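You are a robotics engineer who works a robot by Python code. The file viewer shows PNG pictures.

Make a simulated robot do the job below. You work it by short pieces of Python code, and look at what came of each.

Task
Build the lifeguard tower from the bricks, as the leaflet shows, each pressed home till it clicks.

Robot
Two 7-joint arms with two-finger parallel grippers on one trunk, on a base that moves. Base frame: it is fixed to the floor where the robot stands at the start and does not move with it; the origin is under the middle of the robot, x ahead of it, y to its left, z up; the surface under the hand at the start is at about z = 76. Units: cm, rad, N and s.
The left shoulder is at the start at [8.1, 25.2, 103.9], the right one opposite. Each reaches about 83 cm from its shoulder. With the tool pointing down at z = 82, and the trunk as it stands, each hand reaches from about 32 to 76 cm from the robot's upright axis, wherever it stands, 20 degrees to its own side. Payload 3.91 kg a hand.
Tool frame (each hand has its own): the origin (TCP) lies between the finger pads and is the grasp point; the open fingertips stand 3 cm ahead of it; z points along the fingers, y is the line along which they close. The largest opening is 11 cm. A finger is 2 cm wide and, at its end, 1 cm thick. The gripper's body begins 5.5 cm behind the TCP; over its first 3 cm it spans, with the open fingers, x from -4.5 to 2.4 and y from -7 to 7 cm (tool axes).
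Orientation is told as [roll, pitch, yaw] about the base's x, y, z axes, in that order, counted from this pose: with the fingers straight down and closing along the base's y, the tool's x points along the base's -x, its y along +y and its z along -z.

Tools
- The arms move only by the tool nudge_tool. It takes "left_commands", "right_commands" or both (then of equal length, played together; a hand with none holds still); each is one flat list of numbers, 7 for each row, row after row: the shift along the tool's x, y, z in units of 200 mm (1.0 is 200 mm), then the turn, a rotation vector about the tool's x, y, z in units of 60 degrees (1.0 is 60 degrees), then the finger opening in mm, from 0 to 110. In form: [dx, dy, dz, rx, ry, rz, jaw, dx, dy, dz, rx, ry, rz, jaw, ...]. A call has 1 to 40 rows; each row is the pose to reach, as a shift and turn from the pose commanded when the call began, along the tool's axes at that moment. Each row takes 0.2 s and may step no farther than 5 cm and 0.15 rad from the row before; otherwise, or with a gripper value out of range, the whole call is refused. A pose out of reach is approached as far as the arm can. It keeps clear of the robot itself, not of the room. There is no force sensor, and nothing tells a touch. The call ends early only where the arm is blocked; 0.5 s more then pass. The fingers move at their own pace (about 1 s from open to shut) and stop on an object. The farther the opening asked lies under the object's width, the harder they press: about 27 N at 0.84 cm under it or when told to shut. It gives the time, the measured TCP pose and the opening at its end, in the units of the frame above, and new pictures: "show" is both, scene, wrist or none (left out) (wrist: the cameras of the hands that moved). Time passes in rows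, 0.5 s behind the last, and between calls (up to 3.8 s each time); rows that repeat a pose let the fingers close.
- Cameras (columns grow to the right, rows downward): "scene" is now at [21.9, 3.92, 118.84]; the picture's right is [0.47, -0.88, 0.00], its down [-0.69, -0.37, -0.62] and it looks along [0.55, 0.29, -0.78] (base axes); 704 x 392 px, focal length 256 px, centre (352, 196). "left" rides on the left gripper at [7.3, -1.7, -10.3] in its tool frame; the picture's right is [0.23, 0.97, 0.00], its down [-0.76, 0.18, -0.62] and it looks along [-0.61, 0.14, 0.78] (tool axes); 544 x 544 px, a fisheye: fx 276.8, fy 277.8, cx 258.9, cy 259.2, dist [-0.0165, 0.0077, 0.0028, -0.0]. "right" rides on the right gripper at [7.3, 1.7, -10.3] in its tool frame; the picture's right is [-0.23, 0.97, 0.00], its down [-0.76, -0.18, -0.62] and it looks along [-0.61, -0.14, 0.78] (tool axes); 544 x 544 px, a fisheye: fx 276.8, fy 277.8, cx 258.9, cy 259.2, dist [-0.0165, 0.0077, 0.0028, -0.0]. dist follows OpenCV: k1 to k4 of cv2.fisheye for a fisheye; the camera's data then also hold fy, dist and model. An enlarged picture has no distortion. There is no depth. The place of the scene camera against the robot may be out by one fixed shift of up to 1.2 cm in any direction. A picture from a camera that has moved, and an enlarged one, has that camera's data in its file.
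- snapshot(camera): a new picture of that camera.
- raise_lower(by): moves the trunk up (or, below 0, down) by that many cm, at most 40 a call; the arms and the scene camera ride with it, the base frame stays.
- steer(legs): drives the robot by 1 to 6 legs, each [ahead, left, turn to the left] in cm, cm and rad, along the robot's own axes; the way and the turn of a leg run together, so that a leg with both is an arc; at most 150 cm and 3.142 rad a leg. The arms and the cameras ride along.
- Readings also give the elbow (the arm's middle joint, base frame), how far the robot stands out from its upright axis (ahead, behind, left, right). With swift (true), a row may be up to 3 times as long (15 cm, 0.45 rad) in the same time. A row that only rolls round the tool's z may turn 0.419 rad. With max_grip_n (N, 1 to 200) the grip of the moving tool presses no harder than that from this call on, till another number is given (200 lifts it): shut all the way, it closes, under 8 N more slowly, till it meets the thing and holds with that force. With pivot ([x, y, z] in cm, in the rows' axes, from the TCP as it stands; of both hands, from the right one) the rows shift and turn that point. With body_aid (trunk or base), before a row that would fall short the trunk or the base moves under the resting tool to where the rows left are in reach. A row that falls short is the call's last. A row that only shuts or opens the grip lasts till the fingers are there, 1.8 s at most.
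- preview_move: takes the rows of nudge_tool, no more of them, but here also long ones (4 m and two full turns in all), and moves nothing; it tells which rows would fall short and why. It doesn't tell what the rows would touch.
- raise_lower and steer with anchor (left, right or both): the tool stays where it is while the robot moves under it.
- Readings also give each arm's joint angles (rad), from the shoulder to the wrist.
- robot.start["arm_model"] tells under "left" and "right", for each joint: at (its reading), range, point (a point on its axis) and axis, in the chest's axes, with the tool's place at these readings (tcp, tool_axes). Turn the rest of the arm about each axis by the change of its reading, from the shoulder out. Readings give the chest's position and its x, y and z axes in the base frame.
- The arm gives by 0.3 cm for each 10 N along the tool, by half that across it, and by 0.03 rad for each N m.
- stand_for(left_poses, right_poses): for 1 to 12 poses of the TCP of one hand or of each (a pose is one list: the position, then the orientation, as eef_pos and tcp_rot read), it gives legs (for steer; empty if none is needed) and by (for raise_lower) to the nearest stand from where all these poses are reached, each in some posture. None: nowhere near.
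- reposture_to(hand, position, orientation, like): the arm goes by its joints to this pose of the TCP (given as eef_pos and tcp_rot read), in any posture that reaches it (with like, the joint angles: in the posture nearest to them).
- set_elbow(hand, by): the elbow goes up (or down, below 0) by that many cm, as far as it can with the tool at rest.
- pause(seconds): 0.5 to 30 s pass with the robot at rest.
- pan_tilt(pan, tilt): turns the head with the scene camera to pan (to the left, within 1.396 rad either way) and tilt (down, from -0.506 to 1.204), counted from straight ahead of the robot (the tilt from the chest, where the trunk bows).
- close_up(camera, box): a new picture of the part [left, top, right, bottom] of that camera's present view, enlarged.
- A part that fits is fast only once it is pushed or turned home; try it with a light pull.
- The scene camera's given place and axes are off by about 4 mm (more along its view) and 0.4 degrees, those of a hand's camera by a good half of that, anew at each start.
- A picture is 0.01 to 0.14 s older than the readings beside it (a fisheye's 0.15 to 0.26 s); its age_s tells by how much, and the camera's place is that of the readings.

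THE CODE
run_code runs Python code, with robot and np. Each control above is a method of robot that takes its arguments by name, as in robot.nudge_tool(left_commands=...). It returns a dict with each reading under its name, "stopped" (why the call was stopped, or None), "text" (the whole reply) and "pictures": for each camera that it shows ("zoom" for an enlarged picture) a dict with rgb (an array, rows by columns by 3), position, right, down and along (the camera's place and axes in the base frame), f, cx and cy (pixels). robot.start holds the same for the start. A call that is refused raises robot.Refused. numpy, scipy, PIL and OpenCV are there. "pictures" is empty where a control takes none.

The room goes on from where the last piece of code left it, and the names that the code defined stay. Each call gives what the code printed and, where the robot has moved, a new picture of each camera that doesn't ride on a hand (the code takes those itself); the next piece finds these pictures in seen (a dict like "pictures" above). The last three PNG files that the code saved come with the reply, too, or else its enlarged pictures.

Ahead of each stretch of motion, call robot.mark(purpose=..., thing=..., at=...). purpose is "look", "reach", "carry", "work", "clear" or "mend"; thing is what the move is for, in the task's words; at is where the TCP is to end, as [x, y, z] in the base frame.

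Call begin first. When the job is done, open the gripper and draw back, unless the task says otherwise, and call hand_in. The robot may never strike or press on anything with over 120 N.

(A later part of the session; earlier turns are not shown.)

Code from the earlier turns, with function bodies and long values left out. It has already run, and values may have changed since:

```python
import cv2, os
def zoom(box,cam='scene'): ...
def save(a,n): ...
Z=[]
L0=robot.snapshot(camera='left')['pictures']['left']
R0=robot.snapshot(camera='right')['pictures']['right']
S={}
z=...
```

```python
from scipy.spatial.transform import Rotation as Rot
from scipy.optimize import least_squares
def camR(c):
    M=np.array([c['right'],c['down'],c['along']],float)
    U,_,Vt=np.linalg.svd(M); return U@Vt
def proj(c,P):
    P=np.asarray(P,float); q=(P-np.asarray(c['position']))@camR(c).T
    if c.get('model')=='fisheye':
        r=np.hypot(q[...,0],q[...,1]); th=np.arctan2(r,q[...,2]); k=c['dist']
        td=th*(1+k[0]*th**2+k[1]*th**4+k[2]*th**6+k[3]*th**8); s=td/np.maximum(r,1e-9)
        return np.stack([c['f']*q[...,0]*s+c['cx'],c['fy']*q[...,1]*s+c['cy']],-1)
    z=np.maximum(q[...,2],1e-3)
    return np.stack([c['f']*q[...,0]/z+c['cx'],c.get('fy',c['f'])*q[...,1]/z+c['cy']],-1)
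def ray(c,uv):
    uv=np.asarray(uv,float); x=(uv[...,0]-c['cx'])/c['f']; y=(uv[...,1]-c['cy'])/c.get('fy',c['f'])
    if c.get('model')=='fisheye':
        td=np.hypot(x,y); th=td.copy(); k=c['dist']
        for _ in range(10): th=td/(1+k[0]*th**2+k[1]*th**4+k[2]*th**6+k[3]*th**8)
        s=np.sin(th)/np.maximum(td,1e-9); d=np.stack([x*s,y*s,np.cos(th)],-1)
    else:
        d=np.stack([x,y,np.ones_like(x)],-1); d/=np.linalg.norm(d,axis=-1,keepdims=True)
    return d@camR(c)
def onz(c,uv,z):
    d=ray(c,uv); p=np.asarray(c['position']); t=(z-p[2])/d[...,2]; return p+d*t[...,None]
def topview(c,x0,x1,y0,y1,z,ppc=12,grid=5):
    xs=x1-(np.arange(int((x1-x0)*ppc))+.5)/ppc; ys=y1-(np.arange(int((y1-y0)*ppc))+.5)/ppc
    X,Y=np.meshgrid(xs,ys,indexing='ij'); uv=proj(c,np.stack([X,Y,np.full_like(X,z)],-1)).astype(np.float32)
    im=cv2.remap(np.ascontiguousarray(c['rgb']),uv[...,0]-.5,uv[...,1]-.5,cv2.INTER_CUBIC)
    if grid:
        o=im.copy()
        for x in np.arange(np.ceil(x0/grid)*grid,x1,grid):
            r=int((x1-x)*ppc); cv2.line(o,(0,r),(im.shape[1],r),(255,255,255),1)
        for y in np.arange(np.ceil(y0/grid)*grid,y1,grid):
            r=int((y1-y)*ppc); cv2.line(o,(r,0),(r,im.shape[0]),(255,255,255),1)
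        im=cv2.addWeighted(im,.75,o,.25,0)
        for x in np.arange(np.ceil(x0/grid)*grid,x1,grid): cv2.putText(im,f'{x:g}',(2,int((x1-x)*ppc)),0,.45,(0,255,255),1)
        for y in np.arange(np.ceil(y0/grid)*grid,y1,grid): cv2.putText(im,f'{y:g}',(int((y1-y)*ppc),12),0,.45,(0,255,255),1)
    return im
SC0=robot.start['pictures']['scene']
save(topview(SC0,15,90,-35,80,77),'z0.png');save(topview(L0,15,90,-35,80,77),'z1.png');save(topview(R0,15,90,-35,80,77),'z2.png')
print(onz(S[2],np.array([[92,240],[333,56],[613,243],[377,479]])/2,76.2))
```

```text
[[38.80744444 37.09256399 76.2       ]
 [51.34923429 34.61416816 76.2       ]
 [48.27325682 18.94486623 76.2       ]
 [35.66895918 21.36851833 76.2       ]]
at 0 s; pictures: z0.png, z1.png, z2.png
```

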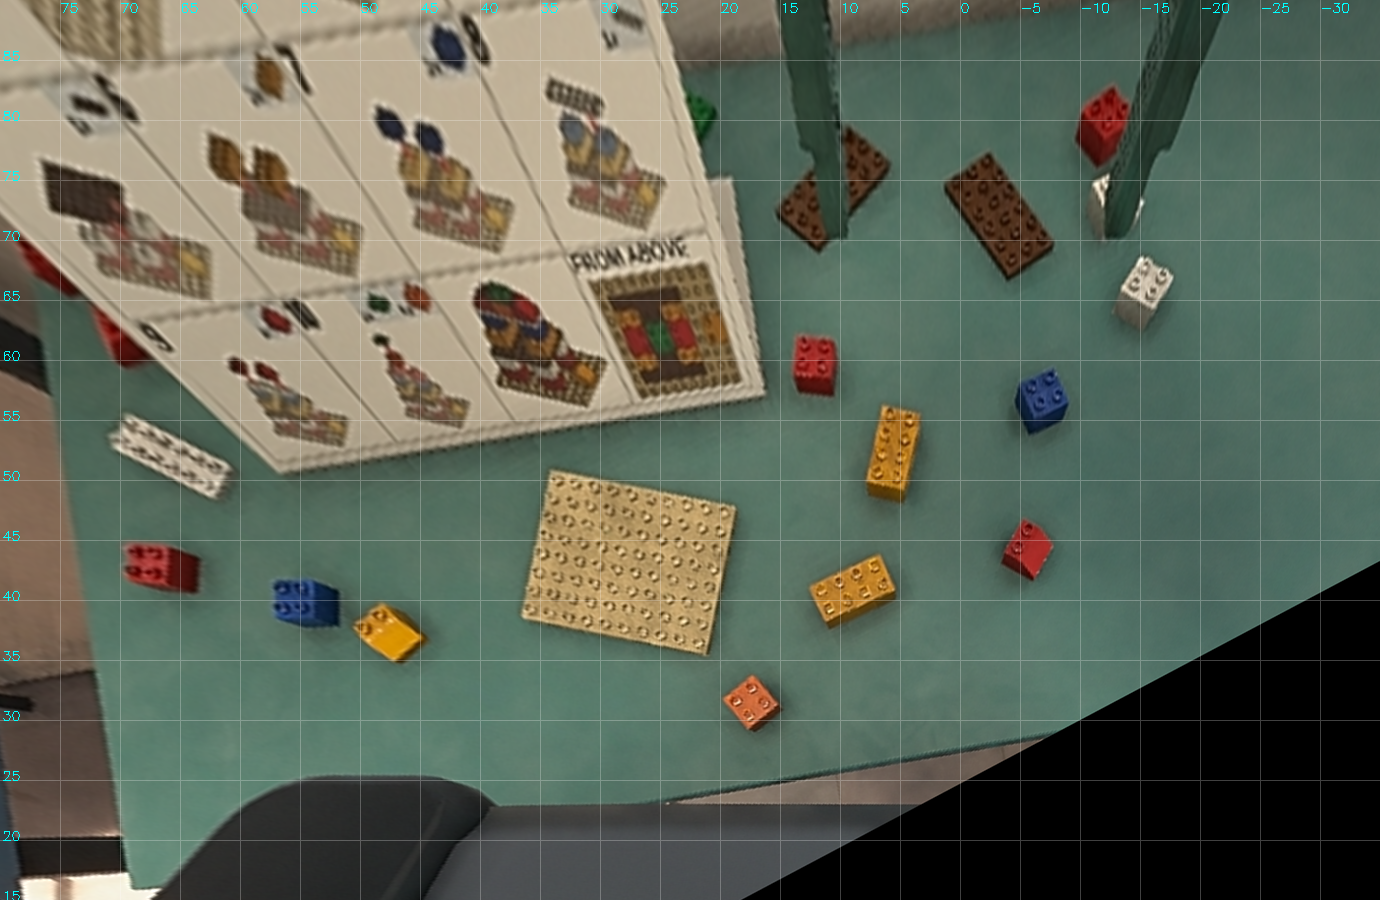

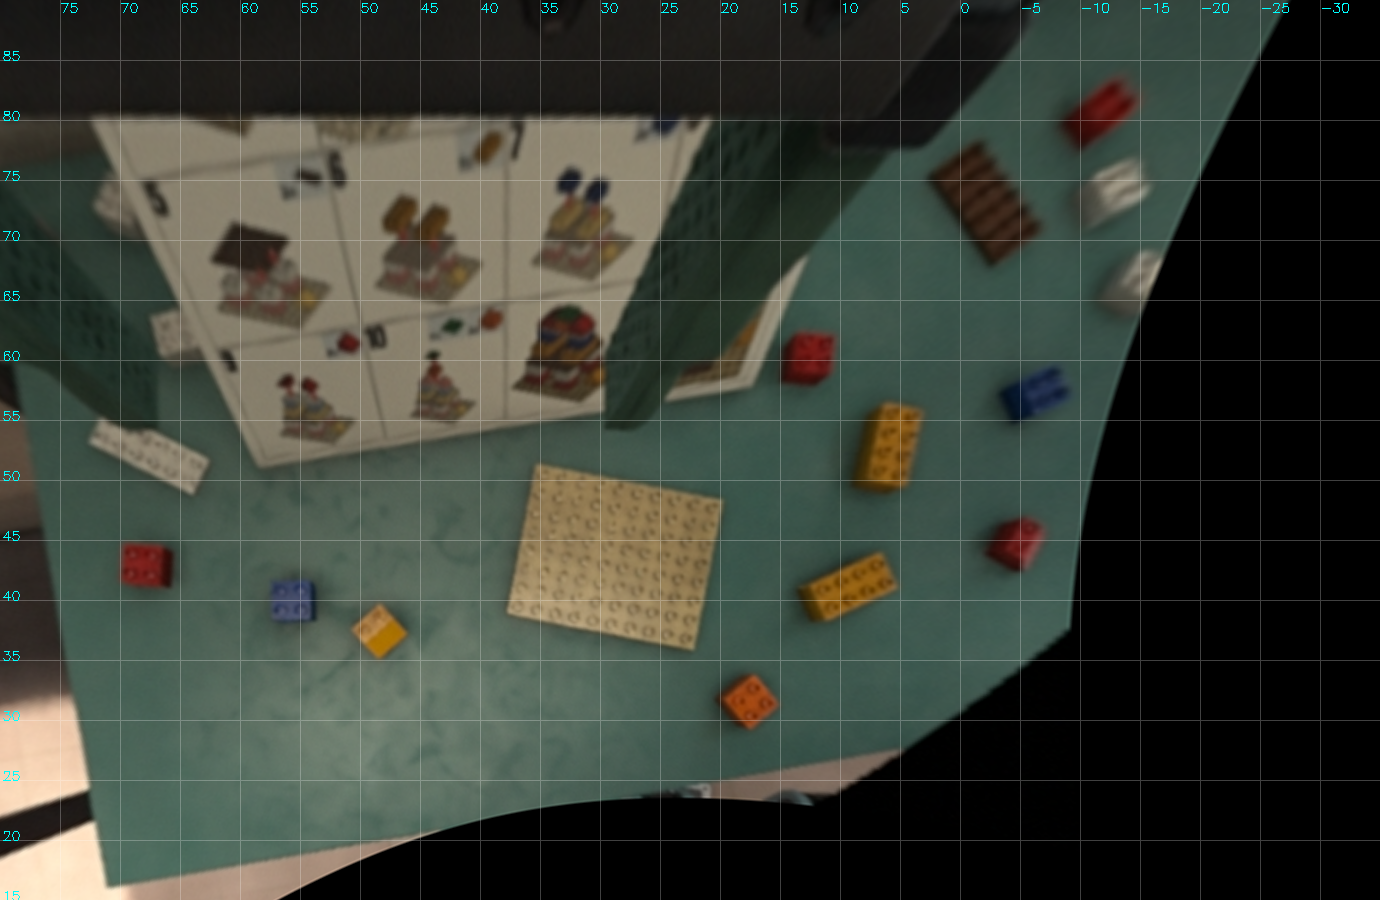

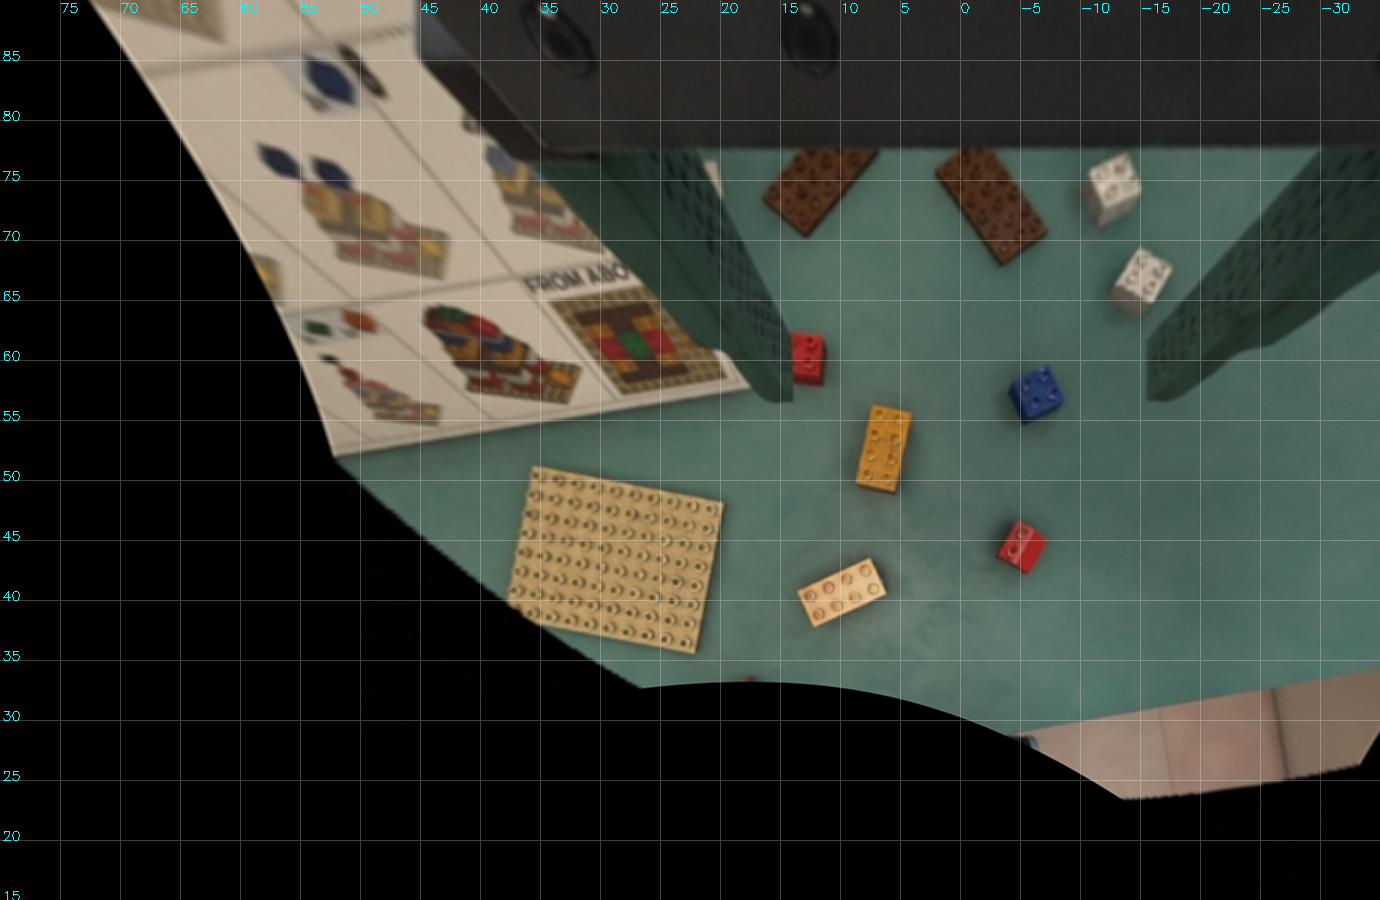

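```python
A=onz(SC0,[218,143],76.2);B=onz(SC0,[380,181],76.2);print(A,B,np.linalg.norm(A-B))
e=(B-A)/np.linalg.norm(B-A); n=np.array([-e[1],e[0],0]); print(e,n)
def f(p):
    up=p[0]*(np.sin(p[1])*n+np.cos(p[1])*np.array([0,0,1.]))
    return np.r_[proj(SC0,A+up)-[214,2],proj(SC0,B+up)-[411,25]]
s=least_squares(f,[30,.3]);print(s.x,s.fun); up=s.x[0]*(np.sin(s.x[1])*n+np.cos(s.x[1])*np.array([0,0,1.]));print(A+up,B+up)
LEAF=dict(A=A,B=B,up=up,n=n)
print('table corner',onz(L0,[903/2,92/2],76),onz(L0,[795/2,510/2],76),onz(SC0,[235,307],76),onz(SC0,[452,391],76), onz(SC0,[410,113],76),onz(SC0,[703,150],76))
AM=robot.start['arm_model']
def fk_chest(side,q,allj=False):
    m=AM[side]; R=np.eye(3); t=np.zeros(3); pts=[];axs=[]
    for i in range(7):
        a=np.array(m['axis'][i]);a=a/np.linalg.norm(a);p=np.array(m['point'][i])
        pts.append(R@p+t);axs.append(R@a)
        Ri=Rot.from_rotvec(a*(q[i]-m['at'][i])).as_matrix()
        t=R@(p-Ri@p)+t; R=R@Ri
    P=R@np.array(m['tcp'])+t; T=R@np.array(m['tool_axes']).T
    return (P,T,np.array(pts),np.array(axs)) if allj else (P,T)
st=robot.start
Cp=np.array(st['chest position']);CR=np.array(st['chest axes']).T
for s_ in('left','right'):
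    P,T,pts,_=fk_chest(s_,st[s_+'_joint angles'],True); print(CR@P+Cp,(CR@T).round(3)); print((pts@CR.T+Cp).round(1))
def ask(l=None,r=None):
    kw={}
    if l: kw['left_poses']=l
    if r: kw['right_poses']=r
    try: o=robot.stand_for(**kw); print(o['text'])
    except robot.Refused as ex: print('ref',ex)
ask([[43.5,29,80,0,0,-.2],[43.5,29,92,0,0,-1.76],[73,70,80,0,0,0],[37,48,80,0,0,0]],[[43.5,29,80,0,0,-.2],[43.5,29,92,0,0,1.37],[80,-11.5,80,0,0,0],[81,22,80,0,0,0],[32,18,80,0,0,0]])
ask([[73,70,80,0,0,0]]);ask(None,[[80,-11.5,80,0,0,0]]);ask(None,[[81,22,80,0,0,0]])
```

```text
[50.8802541 57.8823256 76.2      ] [58.36906388 16.20341535 76.2       ] 42.34635558818925
[ 0.17684662 -0.98423842  0.        ] [0.98423842 0.17684662 0.        ]
[29.96933151  0.54784422] [-0.37135072  0.47491995  1.9610522   0.0087024 ]
[ 66.24369535  60.64280778 101.78330007] [ 73.73250513  18.96389753 101.78330007]
table corner [15.76698823 71.54024895 76.        ] [59.86506775 80.19325164 76.        ] [23.21365669 25.68417531 76.        ] [28.79860361 -7.50608842 76.        ] [86.49379228 19.32253224 76.        ] [105.69615247 -50.58931589  76.        ]
[ 40.81307937  44.00223491 110.4258719 ] [[-1.    -0.001 -0.001]
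 [-0.001  1.     0.   ]
 [ 0.001  0.    -1.   ]]
[[  8.2  18.3 103.9]
 [  8.2  25.3 103.9]
 [  8.9  34.2 108.4]
 [ 13.3  54.2 119.8]
 [ 22.6  52.6 123.9]
 [ 40.8  44.  129.4]
 [ 40.8  44.  123.9]]
[ 48.23735091   1.78663699 100.30040876] [[-1.     0.001  0.   ]
 [ 0.001  1.    -0.   ]
 [-0.    -0.    -1.   ]]
[[  8.2 -18.1 103.9]
 [  8.2 -25.1 103.9]
 [ 18.  -26.3 104.9]
 [ 41.3 -26.2 108.3]
 [ 45.5 -17.6 112. ]
 [ 48.2   1.8 119.3]
 [ 48.2   1.8 113.8]]
legs: None
by: None
legs: [[22.5, 22.5, 0.0]]
by: 10.0
legs: [[15.0, 7.5, 0.0], [0.0, 0.0, 0.262]]
by: 0.0
legs: [[15.0, 22.5, 0.0], [0.0, 0.0, 0.524]]
by: 0.0
at 0 s; pictures: scene
```

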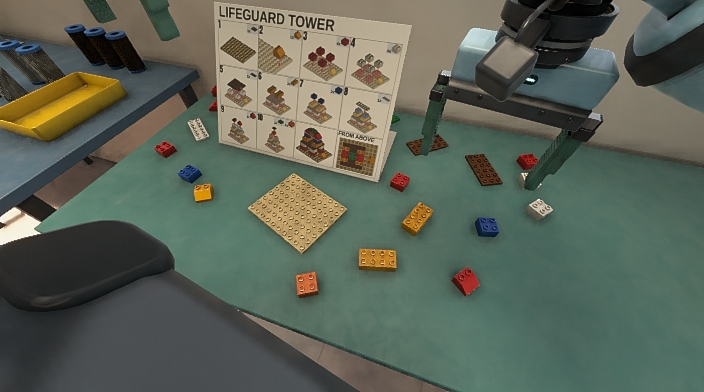

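```python
robot.mark(purpose='look',thing='table edge and bricks',at=[48.2,1.7,100.4])
r=robot.pan_tilt(pan=0.0,tilt=1.2); print(r['text']); SC1=r['pictures']['scene']
save(cv2.resize(SC1['rgb'],None,fx=2,fy=2,interpolation=cv2.INTER_CUBIC),'z0.png')
print({k:v for k,v in SC1.items() if k!='rgb'})
```

```text
clock: 1.3
left_eef_pos: [40.81, 43.85, 110.53]
left_tcp_rot: [-0.001, 0.0, -0.001]
left_width: 10.98
left_joint angles: [0.422, 2.04, 0.59, 1.759, 2.121, -1.838, 0.445]
left_elbow: [13.2, 54.3, 119.98]
right_eef_pos: [48.16, 1.71, 100.43]
right_tcp_rot: [0.001, 0.0, 0.0]
right_width: 10.99
right_joint angles: [2.258, 0.117, -1.227, 1.515, -1.485, 1.93, -1.71]
right_elbow: [41.56, -26.41, 108.43]
trunk travel left (down, up): [-30.0, 21.4]
robot x, y, heading: [0.03, -0.17, 0.003]
stands out: [52.8, 31.6, 61.8, 33.0]
chest position: [6.5, 0.1, 105.02]
chest axes: [[0.8328, 0.0, -0.5536], [0.0, 1.0, 0.0], [0.5536, 0.0, 0.8328]]
head pan, tilt: [0.0, 1.199]
{'position': array([ 20.6 ,   0.  , 116.68]), 'right': array([ 7.e-04, -1.e+00,  0.e+00]), 'down': array([-9.315e-01, -6.000e-04, -3.636e-01]), 'along': array([ 3.636e-01,  2.000e-04, -9.315e-01]), 'f': 255.6, 'cx': 352.0, 'cy': 196.0, 'age_s': 0.111}
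at 1 s; pictures: scene, z0.png
```

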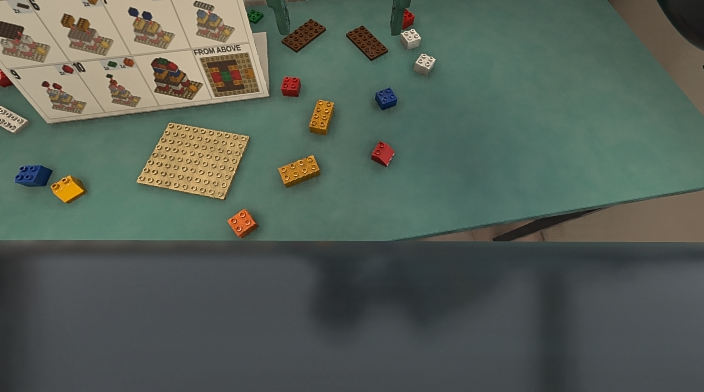

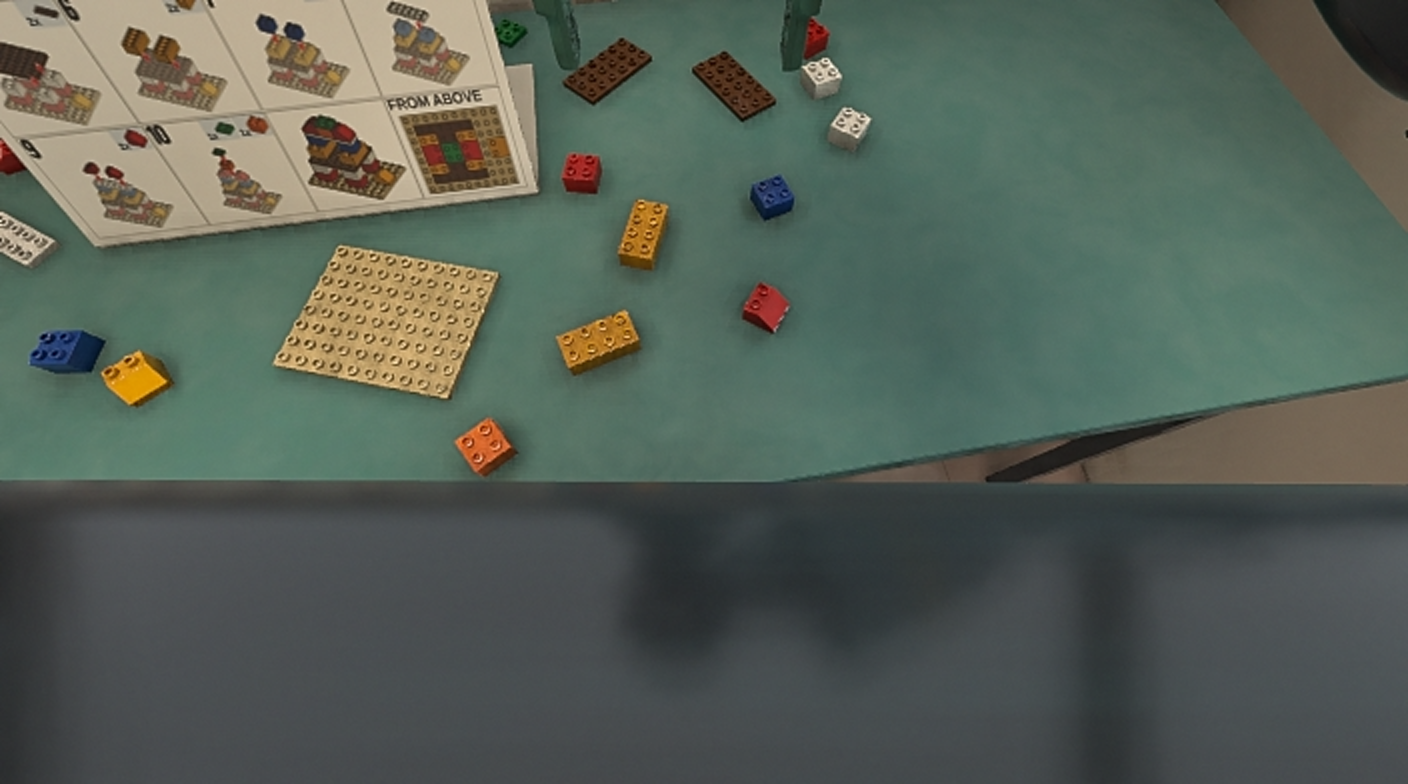

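```python
R0T=np.diag([-1.,1.,-1.])
def rpy2R(rpy): return Rot.from_euler('xyz',rpy).as_matrix()@R0T
def R2rpy(R): return Rot.from_matrix(R@R0T.T).as_euler('xyz')
def Ry(yaw,roll=0,pitch=0): return rpy2R([roll,pitch,yaw])
ST=r
def meas(side,s=None):
    s=s or ST; return np.array(s[side+'_eef_pos'],float),rpy2R(s[side+'_tcp_rot'])
CMD={s_:list(meas(s_)) for s_ in('left','right')}
JAW={'left':110.,'right':110.}
def row(side,P,R,jaw,ref=None):
    P0,Rr=ref or CMD[side]
    return list(Rr.T@(np.asarray(P)-P0)/20)+list(Rot.from_matrix(Rr.T@R).as_rotvec()/(np.pi/3))+[float(jaw)]
def prev(side,poses):
    rows=[]
    for P,R in poses: rows+=row(side,P,R,JAW[side])
    try: o=robot.preview_move(**{side+'_commands':[float(x) for x in rows]}); return o['text']
    except robot.Refused as ex: return 'REF '+str(ex)
for x in(66,70,73,76,80,85):
    print(x,prev('right',[([x,-25,79.5],Ry(0))]))
for x in(30,34,38,42):
  for yaw in (0,1.2,-1.2):
    print(x,yaw,prev('right',[([x,0,90],Ry(yaw)),([x,0,79.5],Ry(yaw))]))
```

```text
66 every row is in reach
70 every row is in reach
73 right hand would fall short: row 1 (row 1: joint 7 at its end (1 is at the shoulder); short by 1.3 cm and 0.0 rad; the last pose is in reach with the trunk moved by -5.0 cm; with body_aid the robot looks for a place from which the rows are in reach)
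76 right hand would fall short: row 1 (row 1: joint 7 at its end (1 is at the shoulder); short by 6.0 cm and 0.0 rad; no clear posture reaches the last pose from here; it does with the base 10.0 cm ahead and 0.0 to the left; it does with the tool turned by [0.0, -0.524, 0.0] rad about the base axes; with body_aid the robot looks for a place from which the rows are in reach)
80 right hand would fall short: row 1 (row 1: the arm is stretched; short by 11.7 cm and 0.0 rad; no clear posture reaches the last pose from here; it does with the base 10.0 cm ahead and 0.0 to the left and the trunk moved by -15.0; with body_aid the robot looks for a place from which the rows are in reach)
85 right hand would fall short: row 1 (row 1: the arm is stretched; short by 18.2 cm and 0.0 rad; no clear posture reaches the last pose from here; it does with the base 20.0 cm ahead and 0.0 to the left; with body_aid the robot looks for a place from which the rows are in reach)
30 0 every row is in reach
30 1.2 every row is in reach
30 -1.2 every row is in reach
34 0 every row is in reach
34 1.2 every row is in reach
34 -1.2 every row is in reach
38 0 every row is in reach
38 1.2 every row is in reach
38 -1.2 every row is in reach
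42 0 every row is in reach
42 1.2 every row is in reach
42 -1.2 every row is in reach
at 1 s; pictures: scene
```

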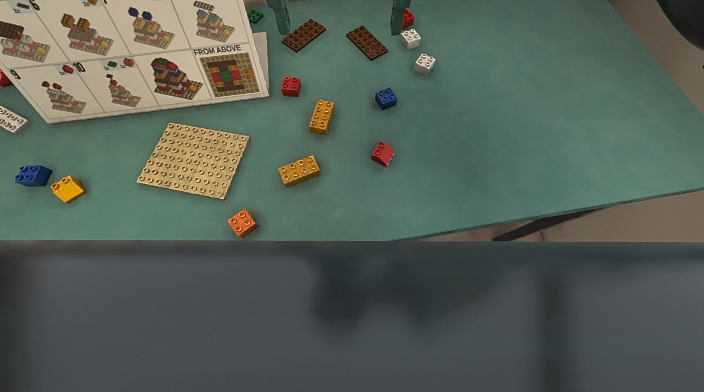

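```python
def short(t): return t[:210].replace('\n',' ')
for side,sg in(('right',1),('left',-1)):
  for x in(32,36,40):
    for yaw in (0,1.57,-1.57,.8,-.8):
      print(side,x,yaw,short(prev(side,[([x+6,-14*sg if side=='right' else 20,98],Ry(yaw/2)),([x,0 if side=='right' else 8,98],Ry(yaw)),([x,0 if side=='right' else 8,80],Ry(yaw))])))
```

```text
right 32 0 right hand would fall short: row 2 (row 2: the arm would meet the robot's body; short by 2.7 cm and 0.0 rad; another posture of the arm reaches the last pose; with body_aid the robot looks for a place from whic
right 32 1.57 every row is in reach
right 32 -1.57 every row is in reach
right 32 0.8 every row is in reach
right 32 -0.8 every row is in reach
right 36 0 every row is in reach
right 36 1.57 every row is in reach
right 36 -1.57 every row is in reach
right 36 0.8 every row is in reach
right 36 -0.8 every row is in reach
right 40 0 every row is in reach
right 40 1.57 every row is in reach
right 40 -1.57 every row is in reach
right 40 0.8 every row is in reach
right 40 -0.8 every row is in reach
left 32 0 left hand would fall short: row 2, 3 (row 2: joint 2 at its end (1 is at the shoulder); short by 2.4 cm and 0.0 rad; another posture of the arm reaches the last pose; with body_aid the robot looks for a place f
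left 32 1.57 left hand would fall short: row 2, 3 (row 2: joint 2, 7 at its end (1 is at the shoulder); short by 2.9 cm and 0.157 rad; another posture of the arm reaches the last pose; with body_aid the robot looks for a pl
left 32 -1.57 left hand would fall short: row 2, 3 (row 2: joint 2 at its end (1 is at the shoulder); short by 2.3 cm and 0.14 rad; another posture of the arm reaches the last pose; with body_aid the robot looks for a place 
left 32 0.8 left hand would fall short: row 2, 3 (row 2: joint 2 at its end (1 is at the shoulder); short by 2.4 cm and 0.052 rad; another posture of the arm reaches the last pose; with body_aid the robot looks for a place
left 32 -0.8 left hand would fall short: row 2, 3 (row 2: joint 2 at its end (1 is at the shoulder); short by 2.3 cm and 0.07 rad; another posture of the arm reaches the last pose; with body_aid the robot looks for a place 
left 36 0 left hand would fall short: row 2, 3 (row 2: joint 2 at its end (1 is at the shoulder); short by 2.4 cm and 0.0 rad; another posture of the arm reaches the last pose; with body_aid the robot looks for a place f
left 36 1.57 left hand would fall short: row 2, 3 (row 2: joint 2, 7 at its end (1 is at the shoulder); short by 2.4 cm and 0.14 rad; another posture of the arm reaches the last pose; with body_aid the robot looks for a pla
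left 36 -1.57 left hand would fall short: row 2, 3 (row 2: joint 2 at its end (1 is at the shoulder); short by 2.4 cm and 0.14 rad; another posture of the arm reaches the last pose; with body_aid the robot looks for a place 
left 36 0.8 left hand would fall short: row 2, 3 (row 2: joint 2 at its end (1 is at the shoulder); short by 2.3 cm and 0.07 rad; another posture of the arm reaches the last pose; with body_aid the robot looks for a place 
left 36 -0.8 left hand would fall short: row 2, 3 (row 2: joint 2 at its end (1 is at the shoulder); short by 2.4 cm and 0.07 rad; another posture of the arm reaches the last pose; with body_aid the robot looks for a place 
left 40 0 left hand would fall short: row 2, 3 (row 2: joint 2 at its end (1 is at the shoulder); short by 3.0 cm and 0.0 rad; another posture of the arm reaches the last pose; with body_aid the robot looks for a place f
left 40 1.57 left hand would fall short: row 2, 3 (row 2: joint 2 at its end (1 is at the shoulder); short by 3.0 cm and 0.157 rad; another posture of the arm reaches the last pose; with body_aid the robot looks for a place
left 40 -1.57 left hand would fall short: row 2, 3 (row 2: joint 2 at its end (1 is at the shoulder); short by 3.0 cm and 0.175 rad; another posture of the arm reaches the last pose; with body_aid the robot looks for a place
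left 40 0.8 left hand would fall short: row 2, 3 (row 2: joint 2 at its end (1 is at the shoulder); short by 3.0 cm and 0.087 rad; another posture of the arm reaches the last pose; with body_aid the robot looks for a place
left 40 -0.8 left hand would fall short: row 2, 3 (row 2: joint 2 at its end (1 is at the shoulder); short by 3.0 cm and 0.087 rad; another posture of the arm reaches the last pose; with body_aid the robot looks for a place
at 1 s; pictures: scene
```

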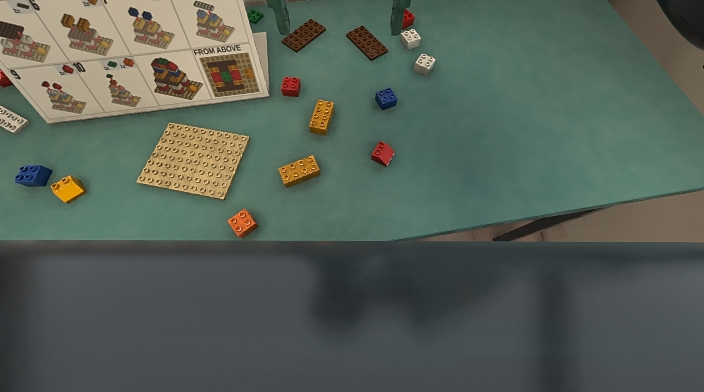

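```python
def big(z,k=2): return cv2.resize(z['rgb'],None,fx=k,fy=k,interpolation=cv2.INTER_CUBIC)
G1=zoom([215,0,333,66]); save(big(G1),'z0.png')
P1=zoom([120,115,275,202]); save(big(P1),'z1.png')
zl=zoom([300,180,420,310],'left'); save(big(zl),'z2.png'); print({k:v for k,v in zl.items() if k!='rgb'},zl['rgb'].shape)
```

```text
{'position': array([ 33.37,  42.09, 120.72]), 'right': array([-2.281e-01,  9.736e-01,  3.000e-04]), 'down': array([0.7611, 0.1782, 0.6237]), 'along': array([ 0.6072,  0.1425, -0.7816]), 'f': 995.3, 'cx': -143.8, 'cy': 333.7, 'age_s': 0.221} (544, 544, 3)
at 1 s; pictures: z0.png, z1.png, z2.png
```

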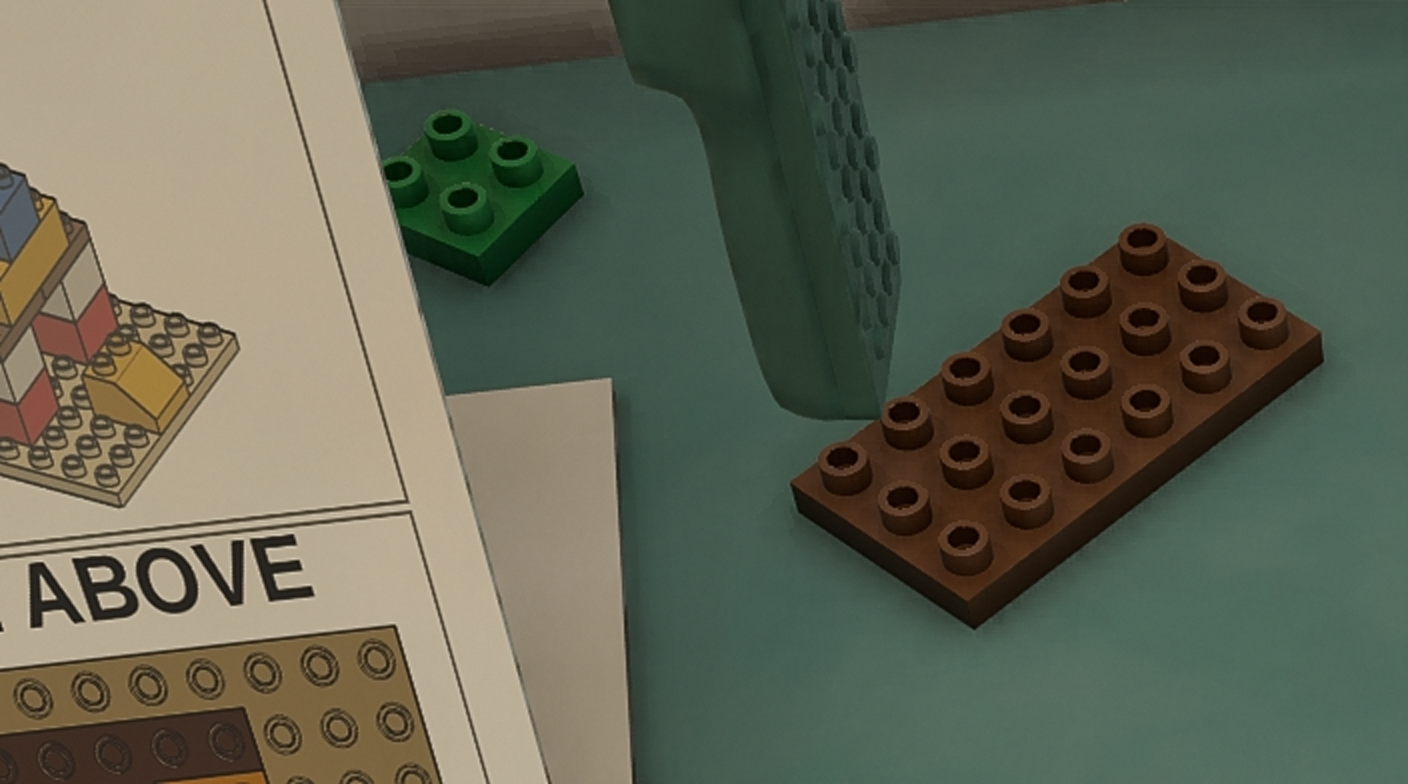

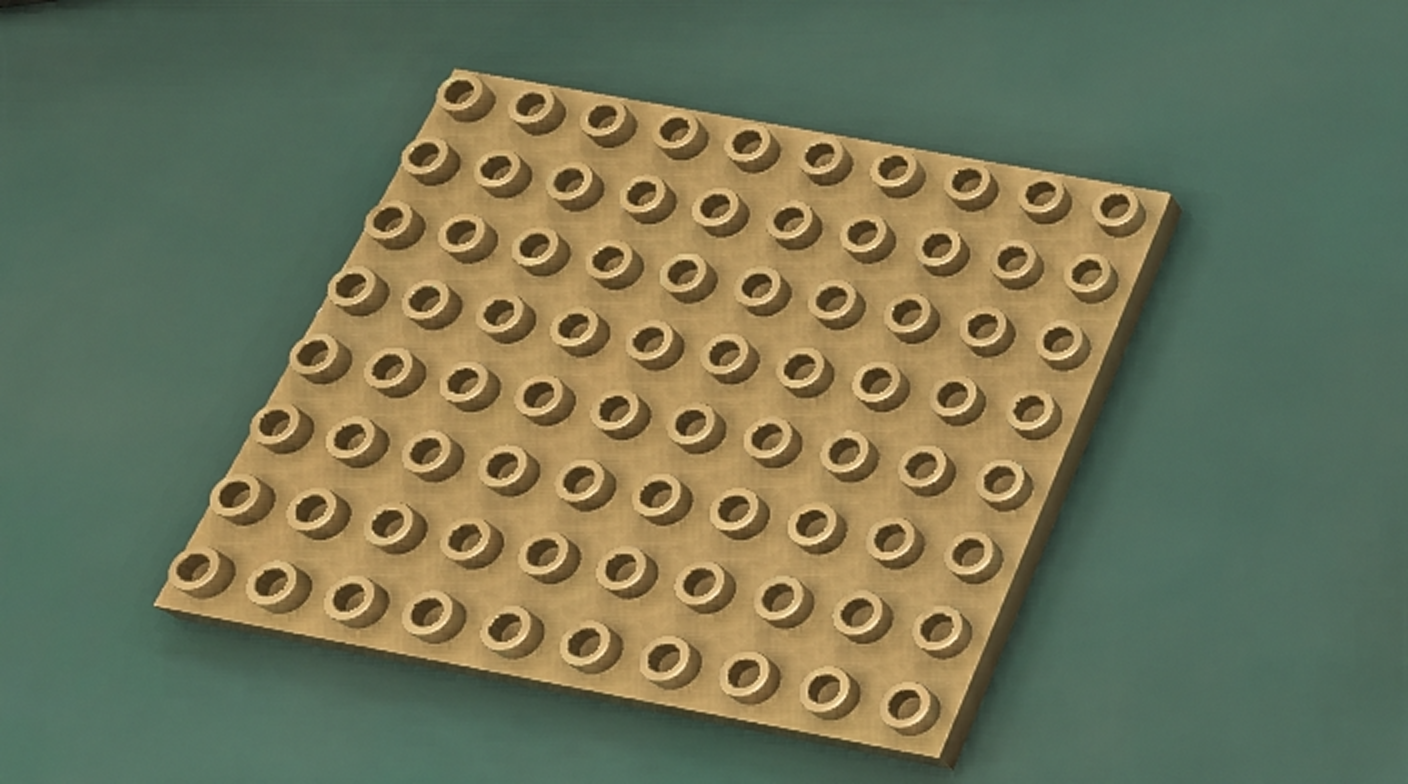

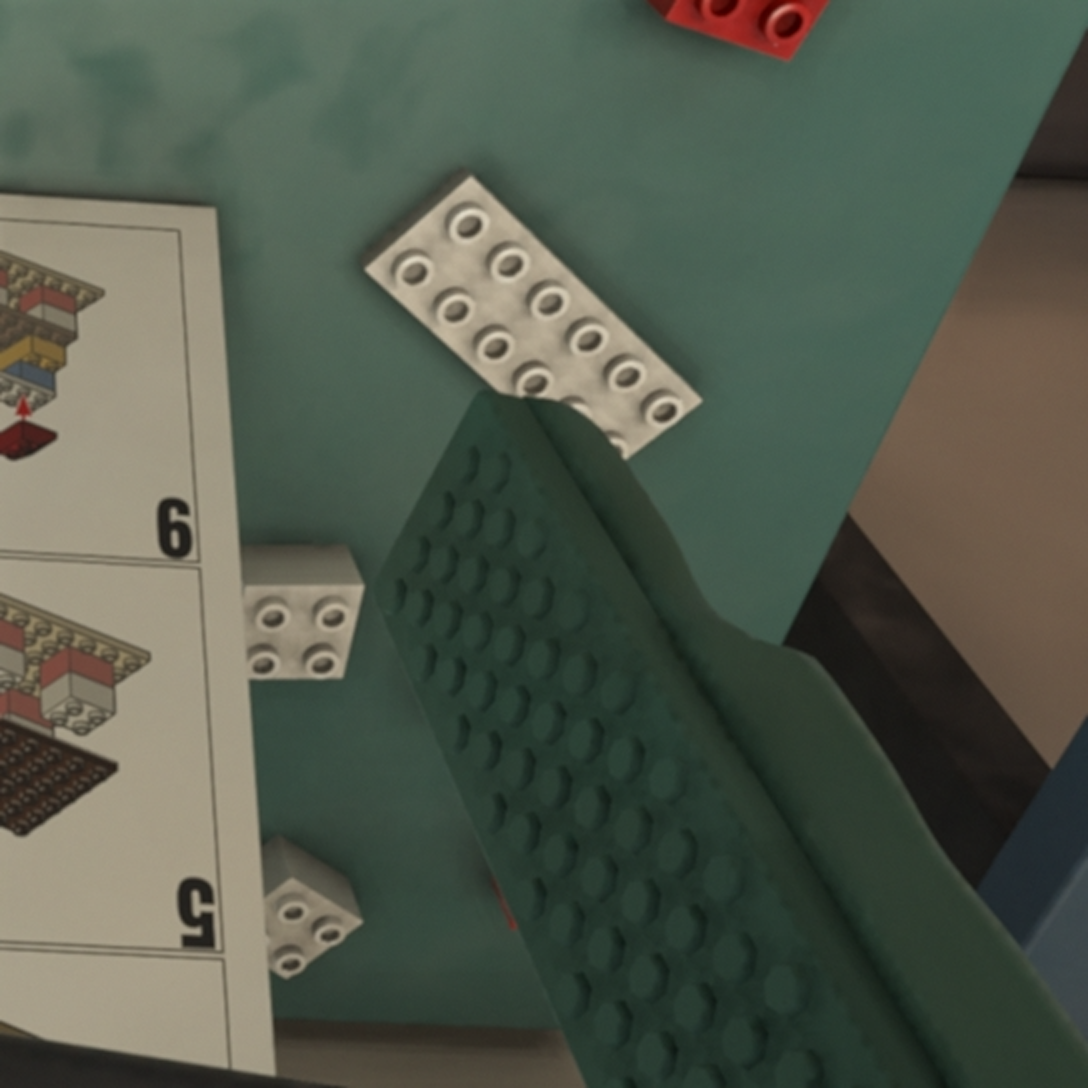

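```python
lib=r'''
import numpy as np, cv2
from scipy.ndimage import map_coordinates
DIM=dict(p=1.6,ro=0.47,ri=0.31,sh=0.45,H=1.92,h=0.64,gap=0.01,lip=0.64,flat=0.0)
KIND={'base':(10,8,'h'),'b22':(2,2,'H'),'b42':(4,2,'H'),'p63':(6,3,'h'),'p62':(6,2,'h'),'p22':(2,2,'h'),'slope':(2,2,'H')}
def T4(P,R):
    T=np.eye(4);T[:3,:3]=R;T[:3,3]=P;return T
def Tz(x,y,z,yaw): return T4([x,y,z],Rot.from_euler('z',yaw).as_matrix())
def app(T,P): return np.asarray(P)@T[:3,:3].T+T[:3,3]
def inv(T): return np.linalg.inv(T)
def yawof(T): return np.arctan2(T[1,0],T[0,0])
def studs(kind):
    nx,ny,hk=KIND[kind];p=DIM['p']
    s=[((i-(nx-1)/2)*p,(j-(ny-1)/2)*p) for i in range(nx) for j in range(ny)]
    if kind=='slope': s=[q for q in s if q[0]<0]
    return np.array(s)
def profile(kind):
    nx,ny,hk=KIND[kind];a=nx*DIM['p']/2-DIM['gap'];b=ny*DIM['p']/2-DIM['gap'];H=DIM[hk]
    if kind=='slope': pr=[(-a,0),(a,0),(a,DIM['lip']),(DIM['flat'],H),(-a,H)]
    else: pr=[(-a,0),(a,0),(a,H),(-a,H)]
    return np.array(pr),b,H
def hull(kind):
    pr,b,H=profile(kind);N=[[0,1,0],[0,-1,0]];D=[b,b]
    for i in range(len(pr)):
        e=pr[(i+1)%len(pr)]-pr[i];n=np.array([e[1],0,-e[0]]);n/=np.linalg.norm(n);N.append(n);D.append(n@[pr[i][0],0,pr[i][1]])
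    return np.array(N,float),np.array(D,float)
def boxhull(lo,hi): return np.vstack([np.eye(3),-np.eye(3)]),np.r_[hi,-np.array(lo)]
def studhulls(kind):
    H=profile(kind)[2];an=np.arange(8)*np.pi/4;out=[]
    N=np.vstack([np.c_[np.cos(an),np.sin(an),0*an],[0,0,1],[0,0,-1]])
    for s in studs(kind): out.append((N,np.r_[N[:8,:2]@s+DIM['ro']*.96,H+DIM['sh'],-H]))
    return out
def hits(N,D,P,C,eps=0.015):
    d=C-P;num=D-eps-P@N.T;den=d@N.T
    with np.errstate(divide='ignore',invalid='ignore'): t=num/den
    lo=np.where(den<0,t,-np.inf).max(1);hi=np.where(den>0,t,np.inf).min(1)
    bad=((den==0)&(num<0)).any(1)
    return (np.maximum(lo,0)<np.minimum(hi,1))&~bad
def samples(kind,bottom=True,step=.12,nc=20):
    pr,b,H=profile(kind);P=[];Tn=[];lab=[]
    def seg(A,B,l):
        A=np.array(A,float);B=np.array(B,float);L=np.linalg.norm(B-A);n=max(2,int(L/step))
        for t in np.linspace(.12/L,1-.12/L,n): P.append(A+t*(B-A));Tn.append((B-A)/L);lab.append(l)
    for i in range(len(pr)):
        a=pr[i];c=pr[(i+1)%len(pr)]
        if bottom or a[1]>0: seg([a[0],-b,a[1]],[a[0],b,a[1]],3 if a[1]==0 else 2)
        for y in(-b,b):
            bt=a[1]==0 and c[1]==0
            if bottom or not bt: seg([a[0],y,a[1]],[c[0],y,c[1]],3 if bt else (4 if a[0]==c[0] else 2))
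    for s in studs(kind):
        for l,r,z in((0,DIM['ro'],H+DIM['sh']),(1,DIM['ri'],H+DIM['sh']),(5,DIM['ro'],H)):
            for an in (np.arange(nc)+.5)*2*np.pi/nc:
                P.append([s[0]+r*np.cos(an),s[1]+r*np.sin(an),z]);Tn.append([-np.sin(an),np.cos(an),0]);lab.append(l)
    return np.array(P),np.array(Tn),np.array(lab)
def visible(c,kind,T,P,occ=()):
    C=np.asarray(c['position']);Cl=app(inv(T),C);v=~hits(*hull(kind),P,Cl,.004)
    for N,D in studhulls(kind): v&=~hits(N,D,P,Cl,.004)
    W=app(T,P)
    for (N,D),To in occ:
        Ti=inv(To);v&=~hits(N,D,app(Ti,W),app(Ti,C),-.04)
    uv=proj(c,W);h,w=c['rgb'].shape[:2]
    return v&(uv[:,0]>4)&(uv[:,0]<w-4)&(uv[:,1]>4)&(uv[:,1]<h-4)
def prep(c,sig):
    k=('g',round(sig,2))
    if k not in c:
        im=cv2.GaussianBlur(np.sqrt(c['rgb'].astype(np.float32)/255+.01),(0,0),sig)
        c[k]=(cv2.Sobel(im,cv2.CV_32F,1,0,scale=1/8),cv2.Sobel(im,cv2.CV_32F,0,1,scale=1/8))
    return c[k]
def samp(im,uv):
    s=uv.shape[:-1];u=uv.reshape(-1,2).astype(np.float32)-.5;n=len(u);pad=(-n)%1000
    u=np.vstack([u,np.zeros((pad,2),np.float32)]).reshape(-1,1000,2)
    return cv2.remap(im,u[...,0].copy(),u[...,1].copy(),cv2.INTER_LINEAR).reshape(-1,3)[:n].reshape(*s,3)
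def uvn(c,T,P,Tn):
    uv=proj(c,app(T,P));t=proj(c,app(T,P+.01*Tn))-uv;t/=np.linalg.norm(t,axis=1,keepdims=True)+1e-12
    return uv,np.c_[-t[:,1],t[:,0]]
def ppcm(c,P): return c['f']/max(((np.asarray(P)-c['position'])@camR(c)[2]) if c.get('model')!='fisheye' else np.linalg.norm(np.asarray(P)-c['position']),1)
def score(c,uv,n,sig):
    gx,gy=prep(c,sig);a=samp(gx,uv);b=samp(gy,uv)
    gn=np.linalg.norm(a*n[...,:1]+b*n[...,1:],axis=-1);gt=np.linalg.norm(-a*n[...,1:]+b*n[...,:1],axis=-1)
    return (np.tanh(gn*sig*25)-np.tanh(gt*sig*25)).mean(-1)
def coarse(c,kind,T,rng=1.0,yr=.12,occ=(),st=.06,ys=.04):
    P,Tn,lab=samples(kind,step=.25,nc=10);v=visible(c,kind,T,P,occ)&(lab!=5);P=P[v];Tn=Tn[v]
    if len(P)>400: i=np.random.RandomState(0).choice(len(P),400,replace=False);P=P[i];Tn=Tn[i]
    sig=max(.8,.035*ppcm(c,T[:3,3]));g=np.arange(-rng,rng+1e-6,st);D=np.array([(a,b,0) for a in g for b in g]);best=(-9,None)
    for dy in (np.arange(-yr,yr+1e-6,ys) if yr>0 else [0]):
        T1=T@Tz(0,0,0,dy);uv,n=uvn(c,T1,P,Tn);U=proj(c,app(T1,P)[None]+D[:,None]);s=score(c,U,n[None],sig);i=s.argmax()
        if s[i]>best[0]: T2=T1.copy();T2[:3,3]+=D[i];best=(s[i],T2)
    return best[1],best[0]
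def edges(c,kind,T,occ=(),win=.08,bottom=True,labs=(0,1,2,3,4)):
    P,Tn,lab=samples(kind,bottom,nc=12 if kind=='base' else 20);v=visible(c,kind,T,P,occ)&np.isin(lab,labs);P=P[v];Tn=Tn[v];lab=lab[v]
    if len(P)==0: return P,np.zeros((0,2)),np.zeros((0,2)),np.zeros(0),lab
    k=ppcm(c,T[:3,3]);sig=max(.7,.012*k);gx,gy=prep(c,round(sig,1));uv,n=uvn(c,T,P,Tn)
    w=max(1.5,win*k);s=np.arange(-w,w+.01,.25);U=uv[:,None]+s[None,:,None]*n[:,None]
    g=np.linalg.norm(samp(gx,U)*n[:,None,:1]+samp(gy,U)*n[:,None,1:],axis=-1)
    pk=np.zeros_like(g,bool);pk[:,1:-1]=(g[:,1:-1]>=g[:,:-2])&(g[:,1:-1]>g[:,2:])
    gg=g*pk*np.exp(-.5*(s/(.8*w))**2);i=gg.argmax(1);r=np.arange(len(P));ok=gg[r,i]>.004/sig
    i=np.clip(i,1,len(s)-2);a,b,d=g[r,i-1],g[r,i],g[r,i+1];off=s[i]+.25*np.clip(.5*(a-d)/np.minimum(a-2*b+d,-1e-9),-1,1)
    wt=np.minimum(1,b*sig/.025)
    return P[ok],(uv+off[:,None]*n)[ok],n[ok],wt[ok],lab[ok]
def refine(cs,kind,T,free=(0,1,5),occ=(),wins=(.1,.07,.05,.04),bottom=True,labs=(0,1,2,3,4),frame=None,prior=None):
    """free: shifts 0-2 and turns 3-5 along axes 'frame' (default base) about the brick's middle"""
    if isinstance(cs,dict): cs=[cs]
    F=np.eye(3) if frame is None else frame;H=profile(kind)[2];T0=T.copy();x=np.zeros(len(free));free=list(free)
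    def mk(x):
        v=np.zeros(6);v[free]=x;dR=Rot.from_rotvec(F@v[3:]).as_matrix();m=app(T0,[0,0,H]);o=T0.copy();o[:3,:3]=dR@T0[:3,:3];o[:3,3]=m+dR@(T0[:3,3]-m)+F@v[:3];return o
    for win in wins:
        E=[edges(c,kind,mk(x),occ,win,bottom,labs) for c in cs]
        def res(x):
            Tt=mk(x);o=[((proj(c,app(Tt,e[0]))-e[1])*e[2]).sum(1)*np.sqrt(e[3])/ppcm(c,T0[:3,3]) for c,e in zip(cs,E) if len(e[0])]
            if prior is not None: o.append(x*np.asarray(prior))
            return np.concatenate(o)
        s=least_squares(res,x,loss='cauchy',f_scale=.015,x_scale=.01);x=s.x
    return mk(x),dict(n=len(s.fun),med=round(float(np.median(abs(s.fun))),4),x=x.round(4))
def overlay(c,items,occ=(),k=2):
    im=cv2.resize(np.ascontiguousarray(c['rgb']),None,fx=k,fy=k,interpolation=cv2.INTER_CUBIC)
    for j,it in enumerate(items):
        kind,T=it[:2];oc=it[2] if len(it)>2 else occ
        P,Tn,lab=samples(kind,step=.15,nc=14);v=visible(c,kind,T,P,oc)&(lab!=5)
        for u in proj(c,app(T,P[v])): cv2.circle(im,(int(round((u[0]*k-.5)*8)),int(round((u[1]*k-.5)*8))),9,[(0,255,255),(255,0,255),(0,255,0),(255,255,0)][j%4],-1,cv2.LINE_AA,3)
    return im
def desc(T):
    e=Rot.from_matrix(T[:3,:3]).as_euler('xyz');return f'xyz {T[:3,3].round(3)} rp {np.degrees(e[:2]).round(2)} yaw {np.degrees(e[2]):.2f}'
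'''
open('lib.py','w').write(lib); exec(lib)
np.set_printoptions(suppress=True,precision=3,linewidth=160)
# base plate from four corner studs, z free
uv=np.array([[195,569],[909,706],[1117,208],[459,92]])/2
Pm=np.array([[-7.2,-5.6,1.09],[7.2,-5.6,1.09],[7.2,5.6,1.09],[-7.2,5.6,1.09]])
s=least_squares(lambda x:(proj(P1,app(Tz(*x),Pm))-uv).ravel(),[43.5,28,76,-1.76]);print(s.x,s.fun)
Tb,info=refine(P1,'base',Tz(*s.x),free=(0,1,2,3,4,5),labs=(0,1));print(desc(Tb),info)
save(overlay(P1,[('base',Tb)]),'z0.png')
for l in(0,1,2,3,5):
    P,u,n,w,lab=edges(P1,'base',Tb,labs=(l,),win=.07); d=((u-proj(P1,app(Tb,P)))*n).sum(1)/ppcm(P1,Tb[:3,3]); print(l,len(d),np.median(d),d.std())
```

```text
[43.494 28.124 75.757 -1.767] [ 0.391  0.397 -0.462  0.417 -0.099 -0.708  0.19  -0.176]
xyz [43.574 28.246 75.635] rp [-0.3   0.05] yaw -101.23 {'n': 1894, 'med': 0.0161, 'x': array([ 0.083,  0.121, -0.122,  0.002,  0.005,  0.   ])}
0 935 -0.01220326646159421 0.014581778140038687
1 960 -0.01797160934922372 0.011791035795162814
2 440 0.011434543892288117 0.024212290714169443
3 210 -0.028519670671606018 0.022017933824434316
5 484 -0.02833629619595975 0.014723263505957996
at 1 s; pictures: z0.png
```

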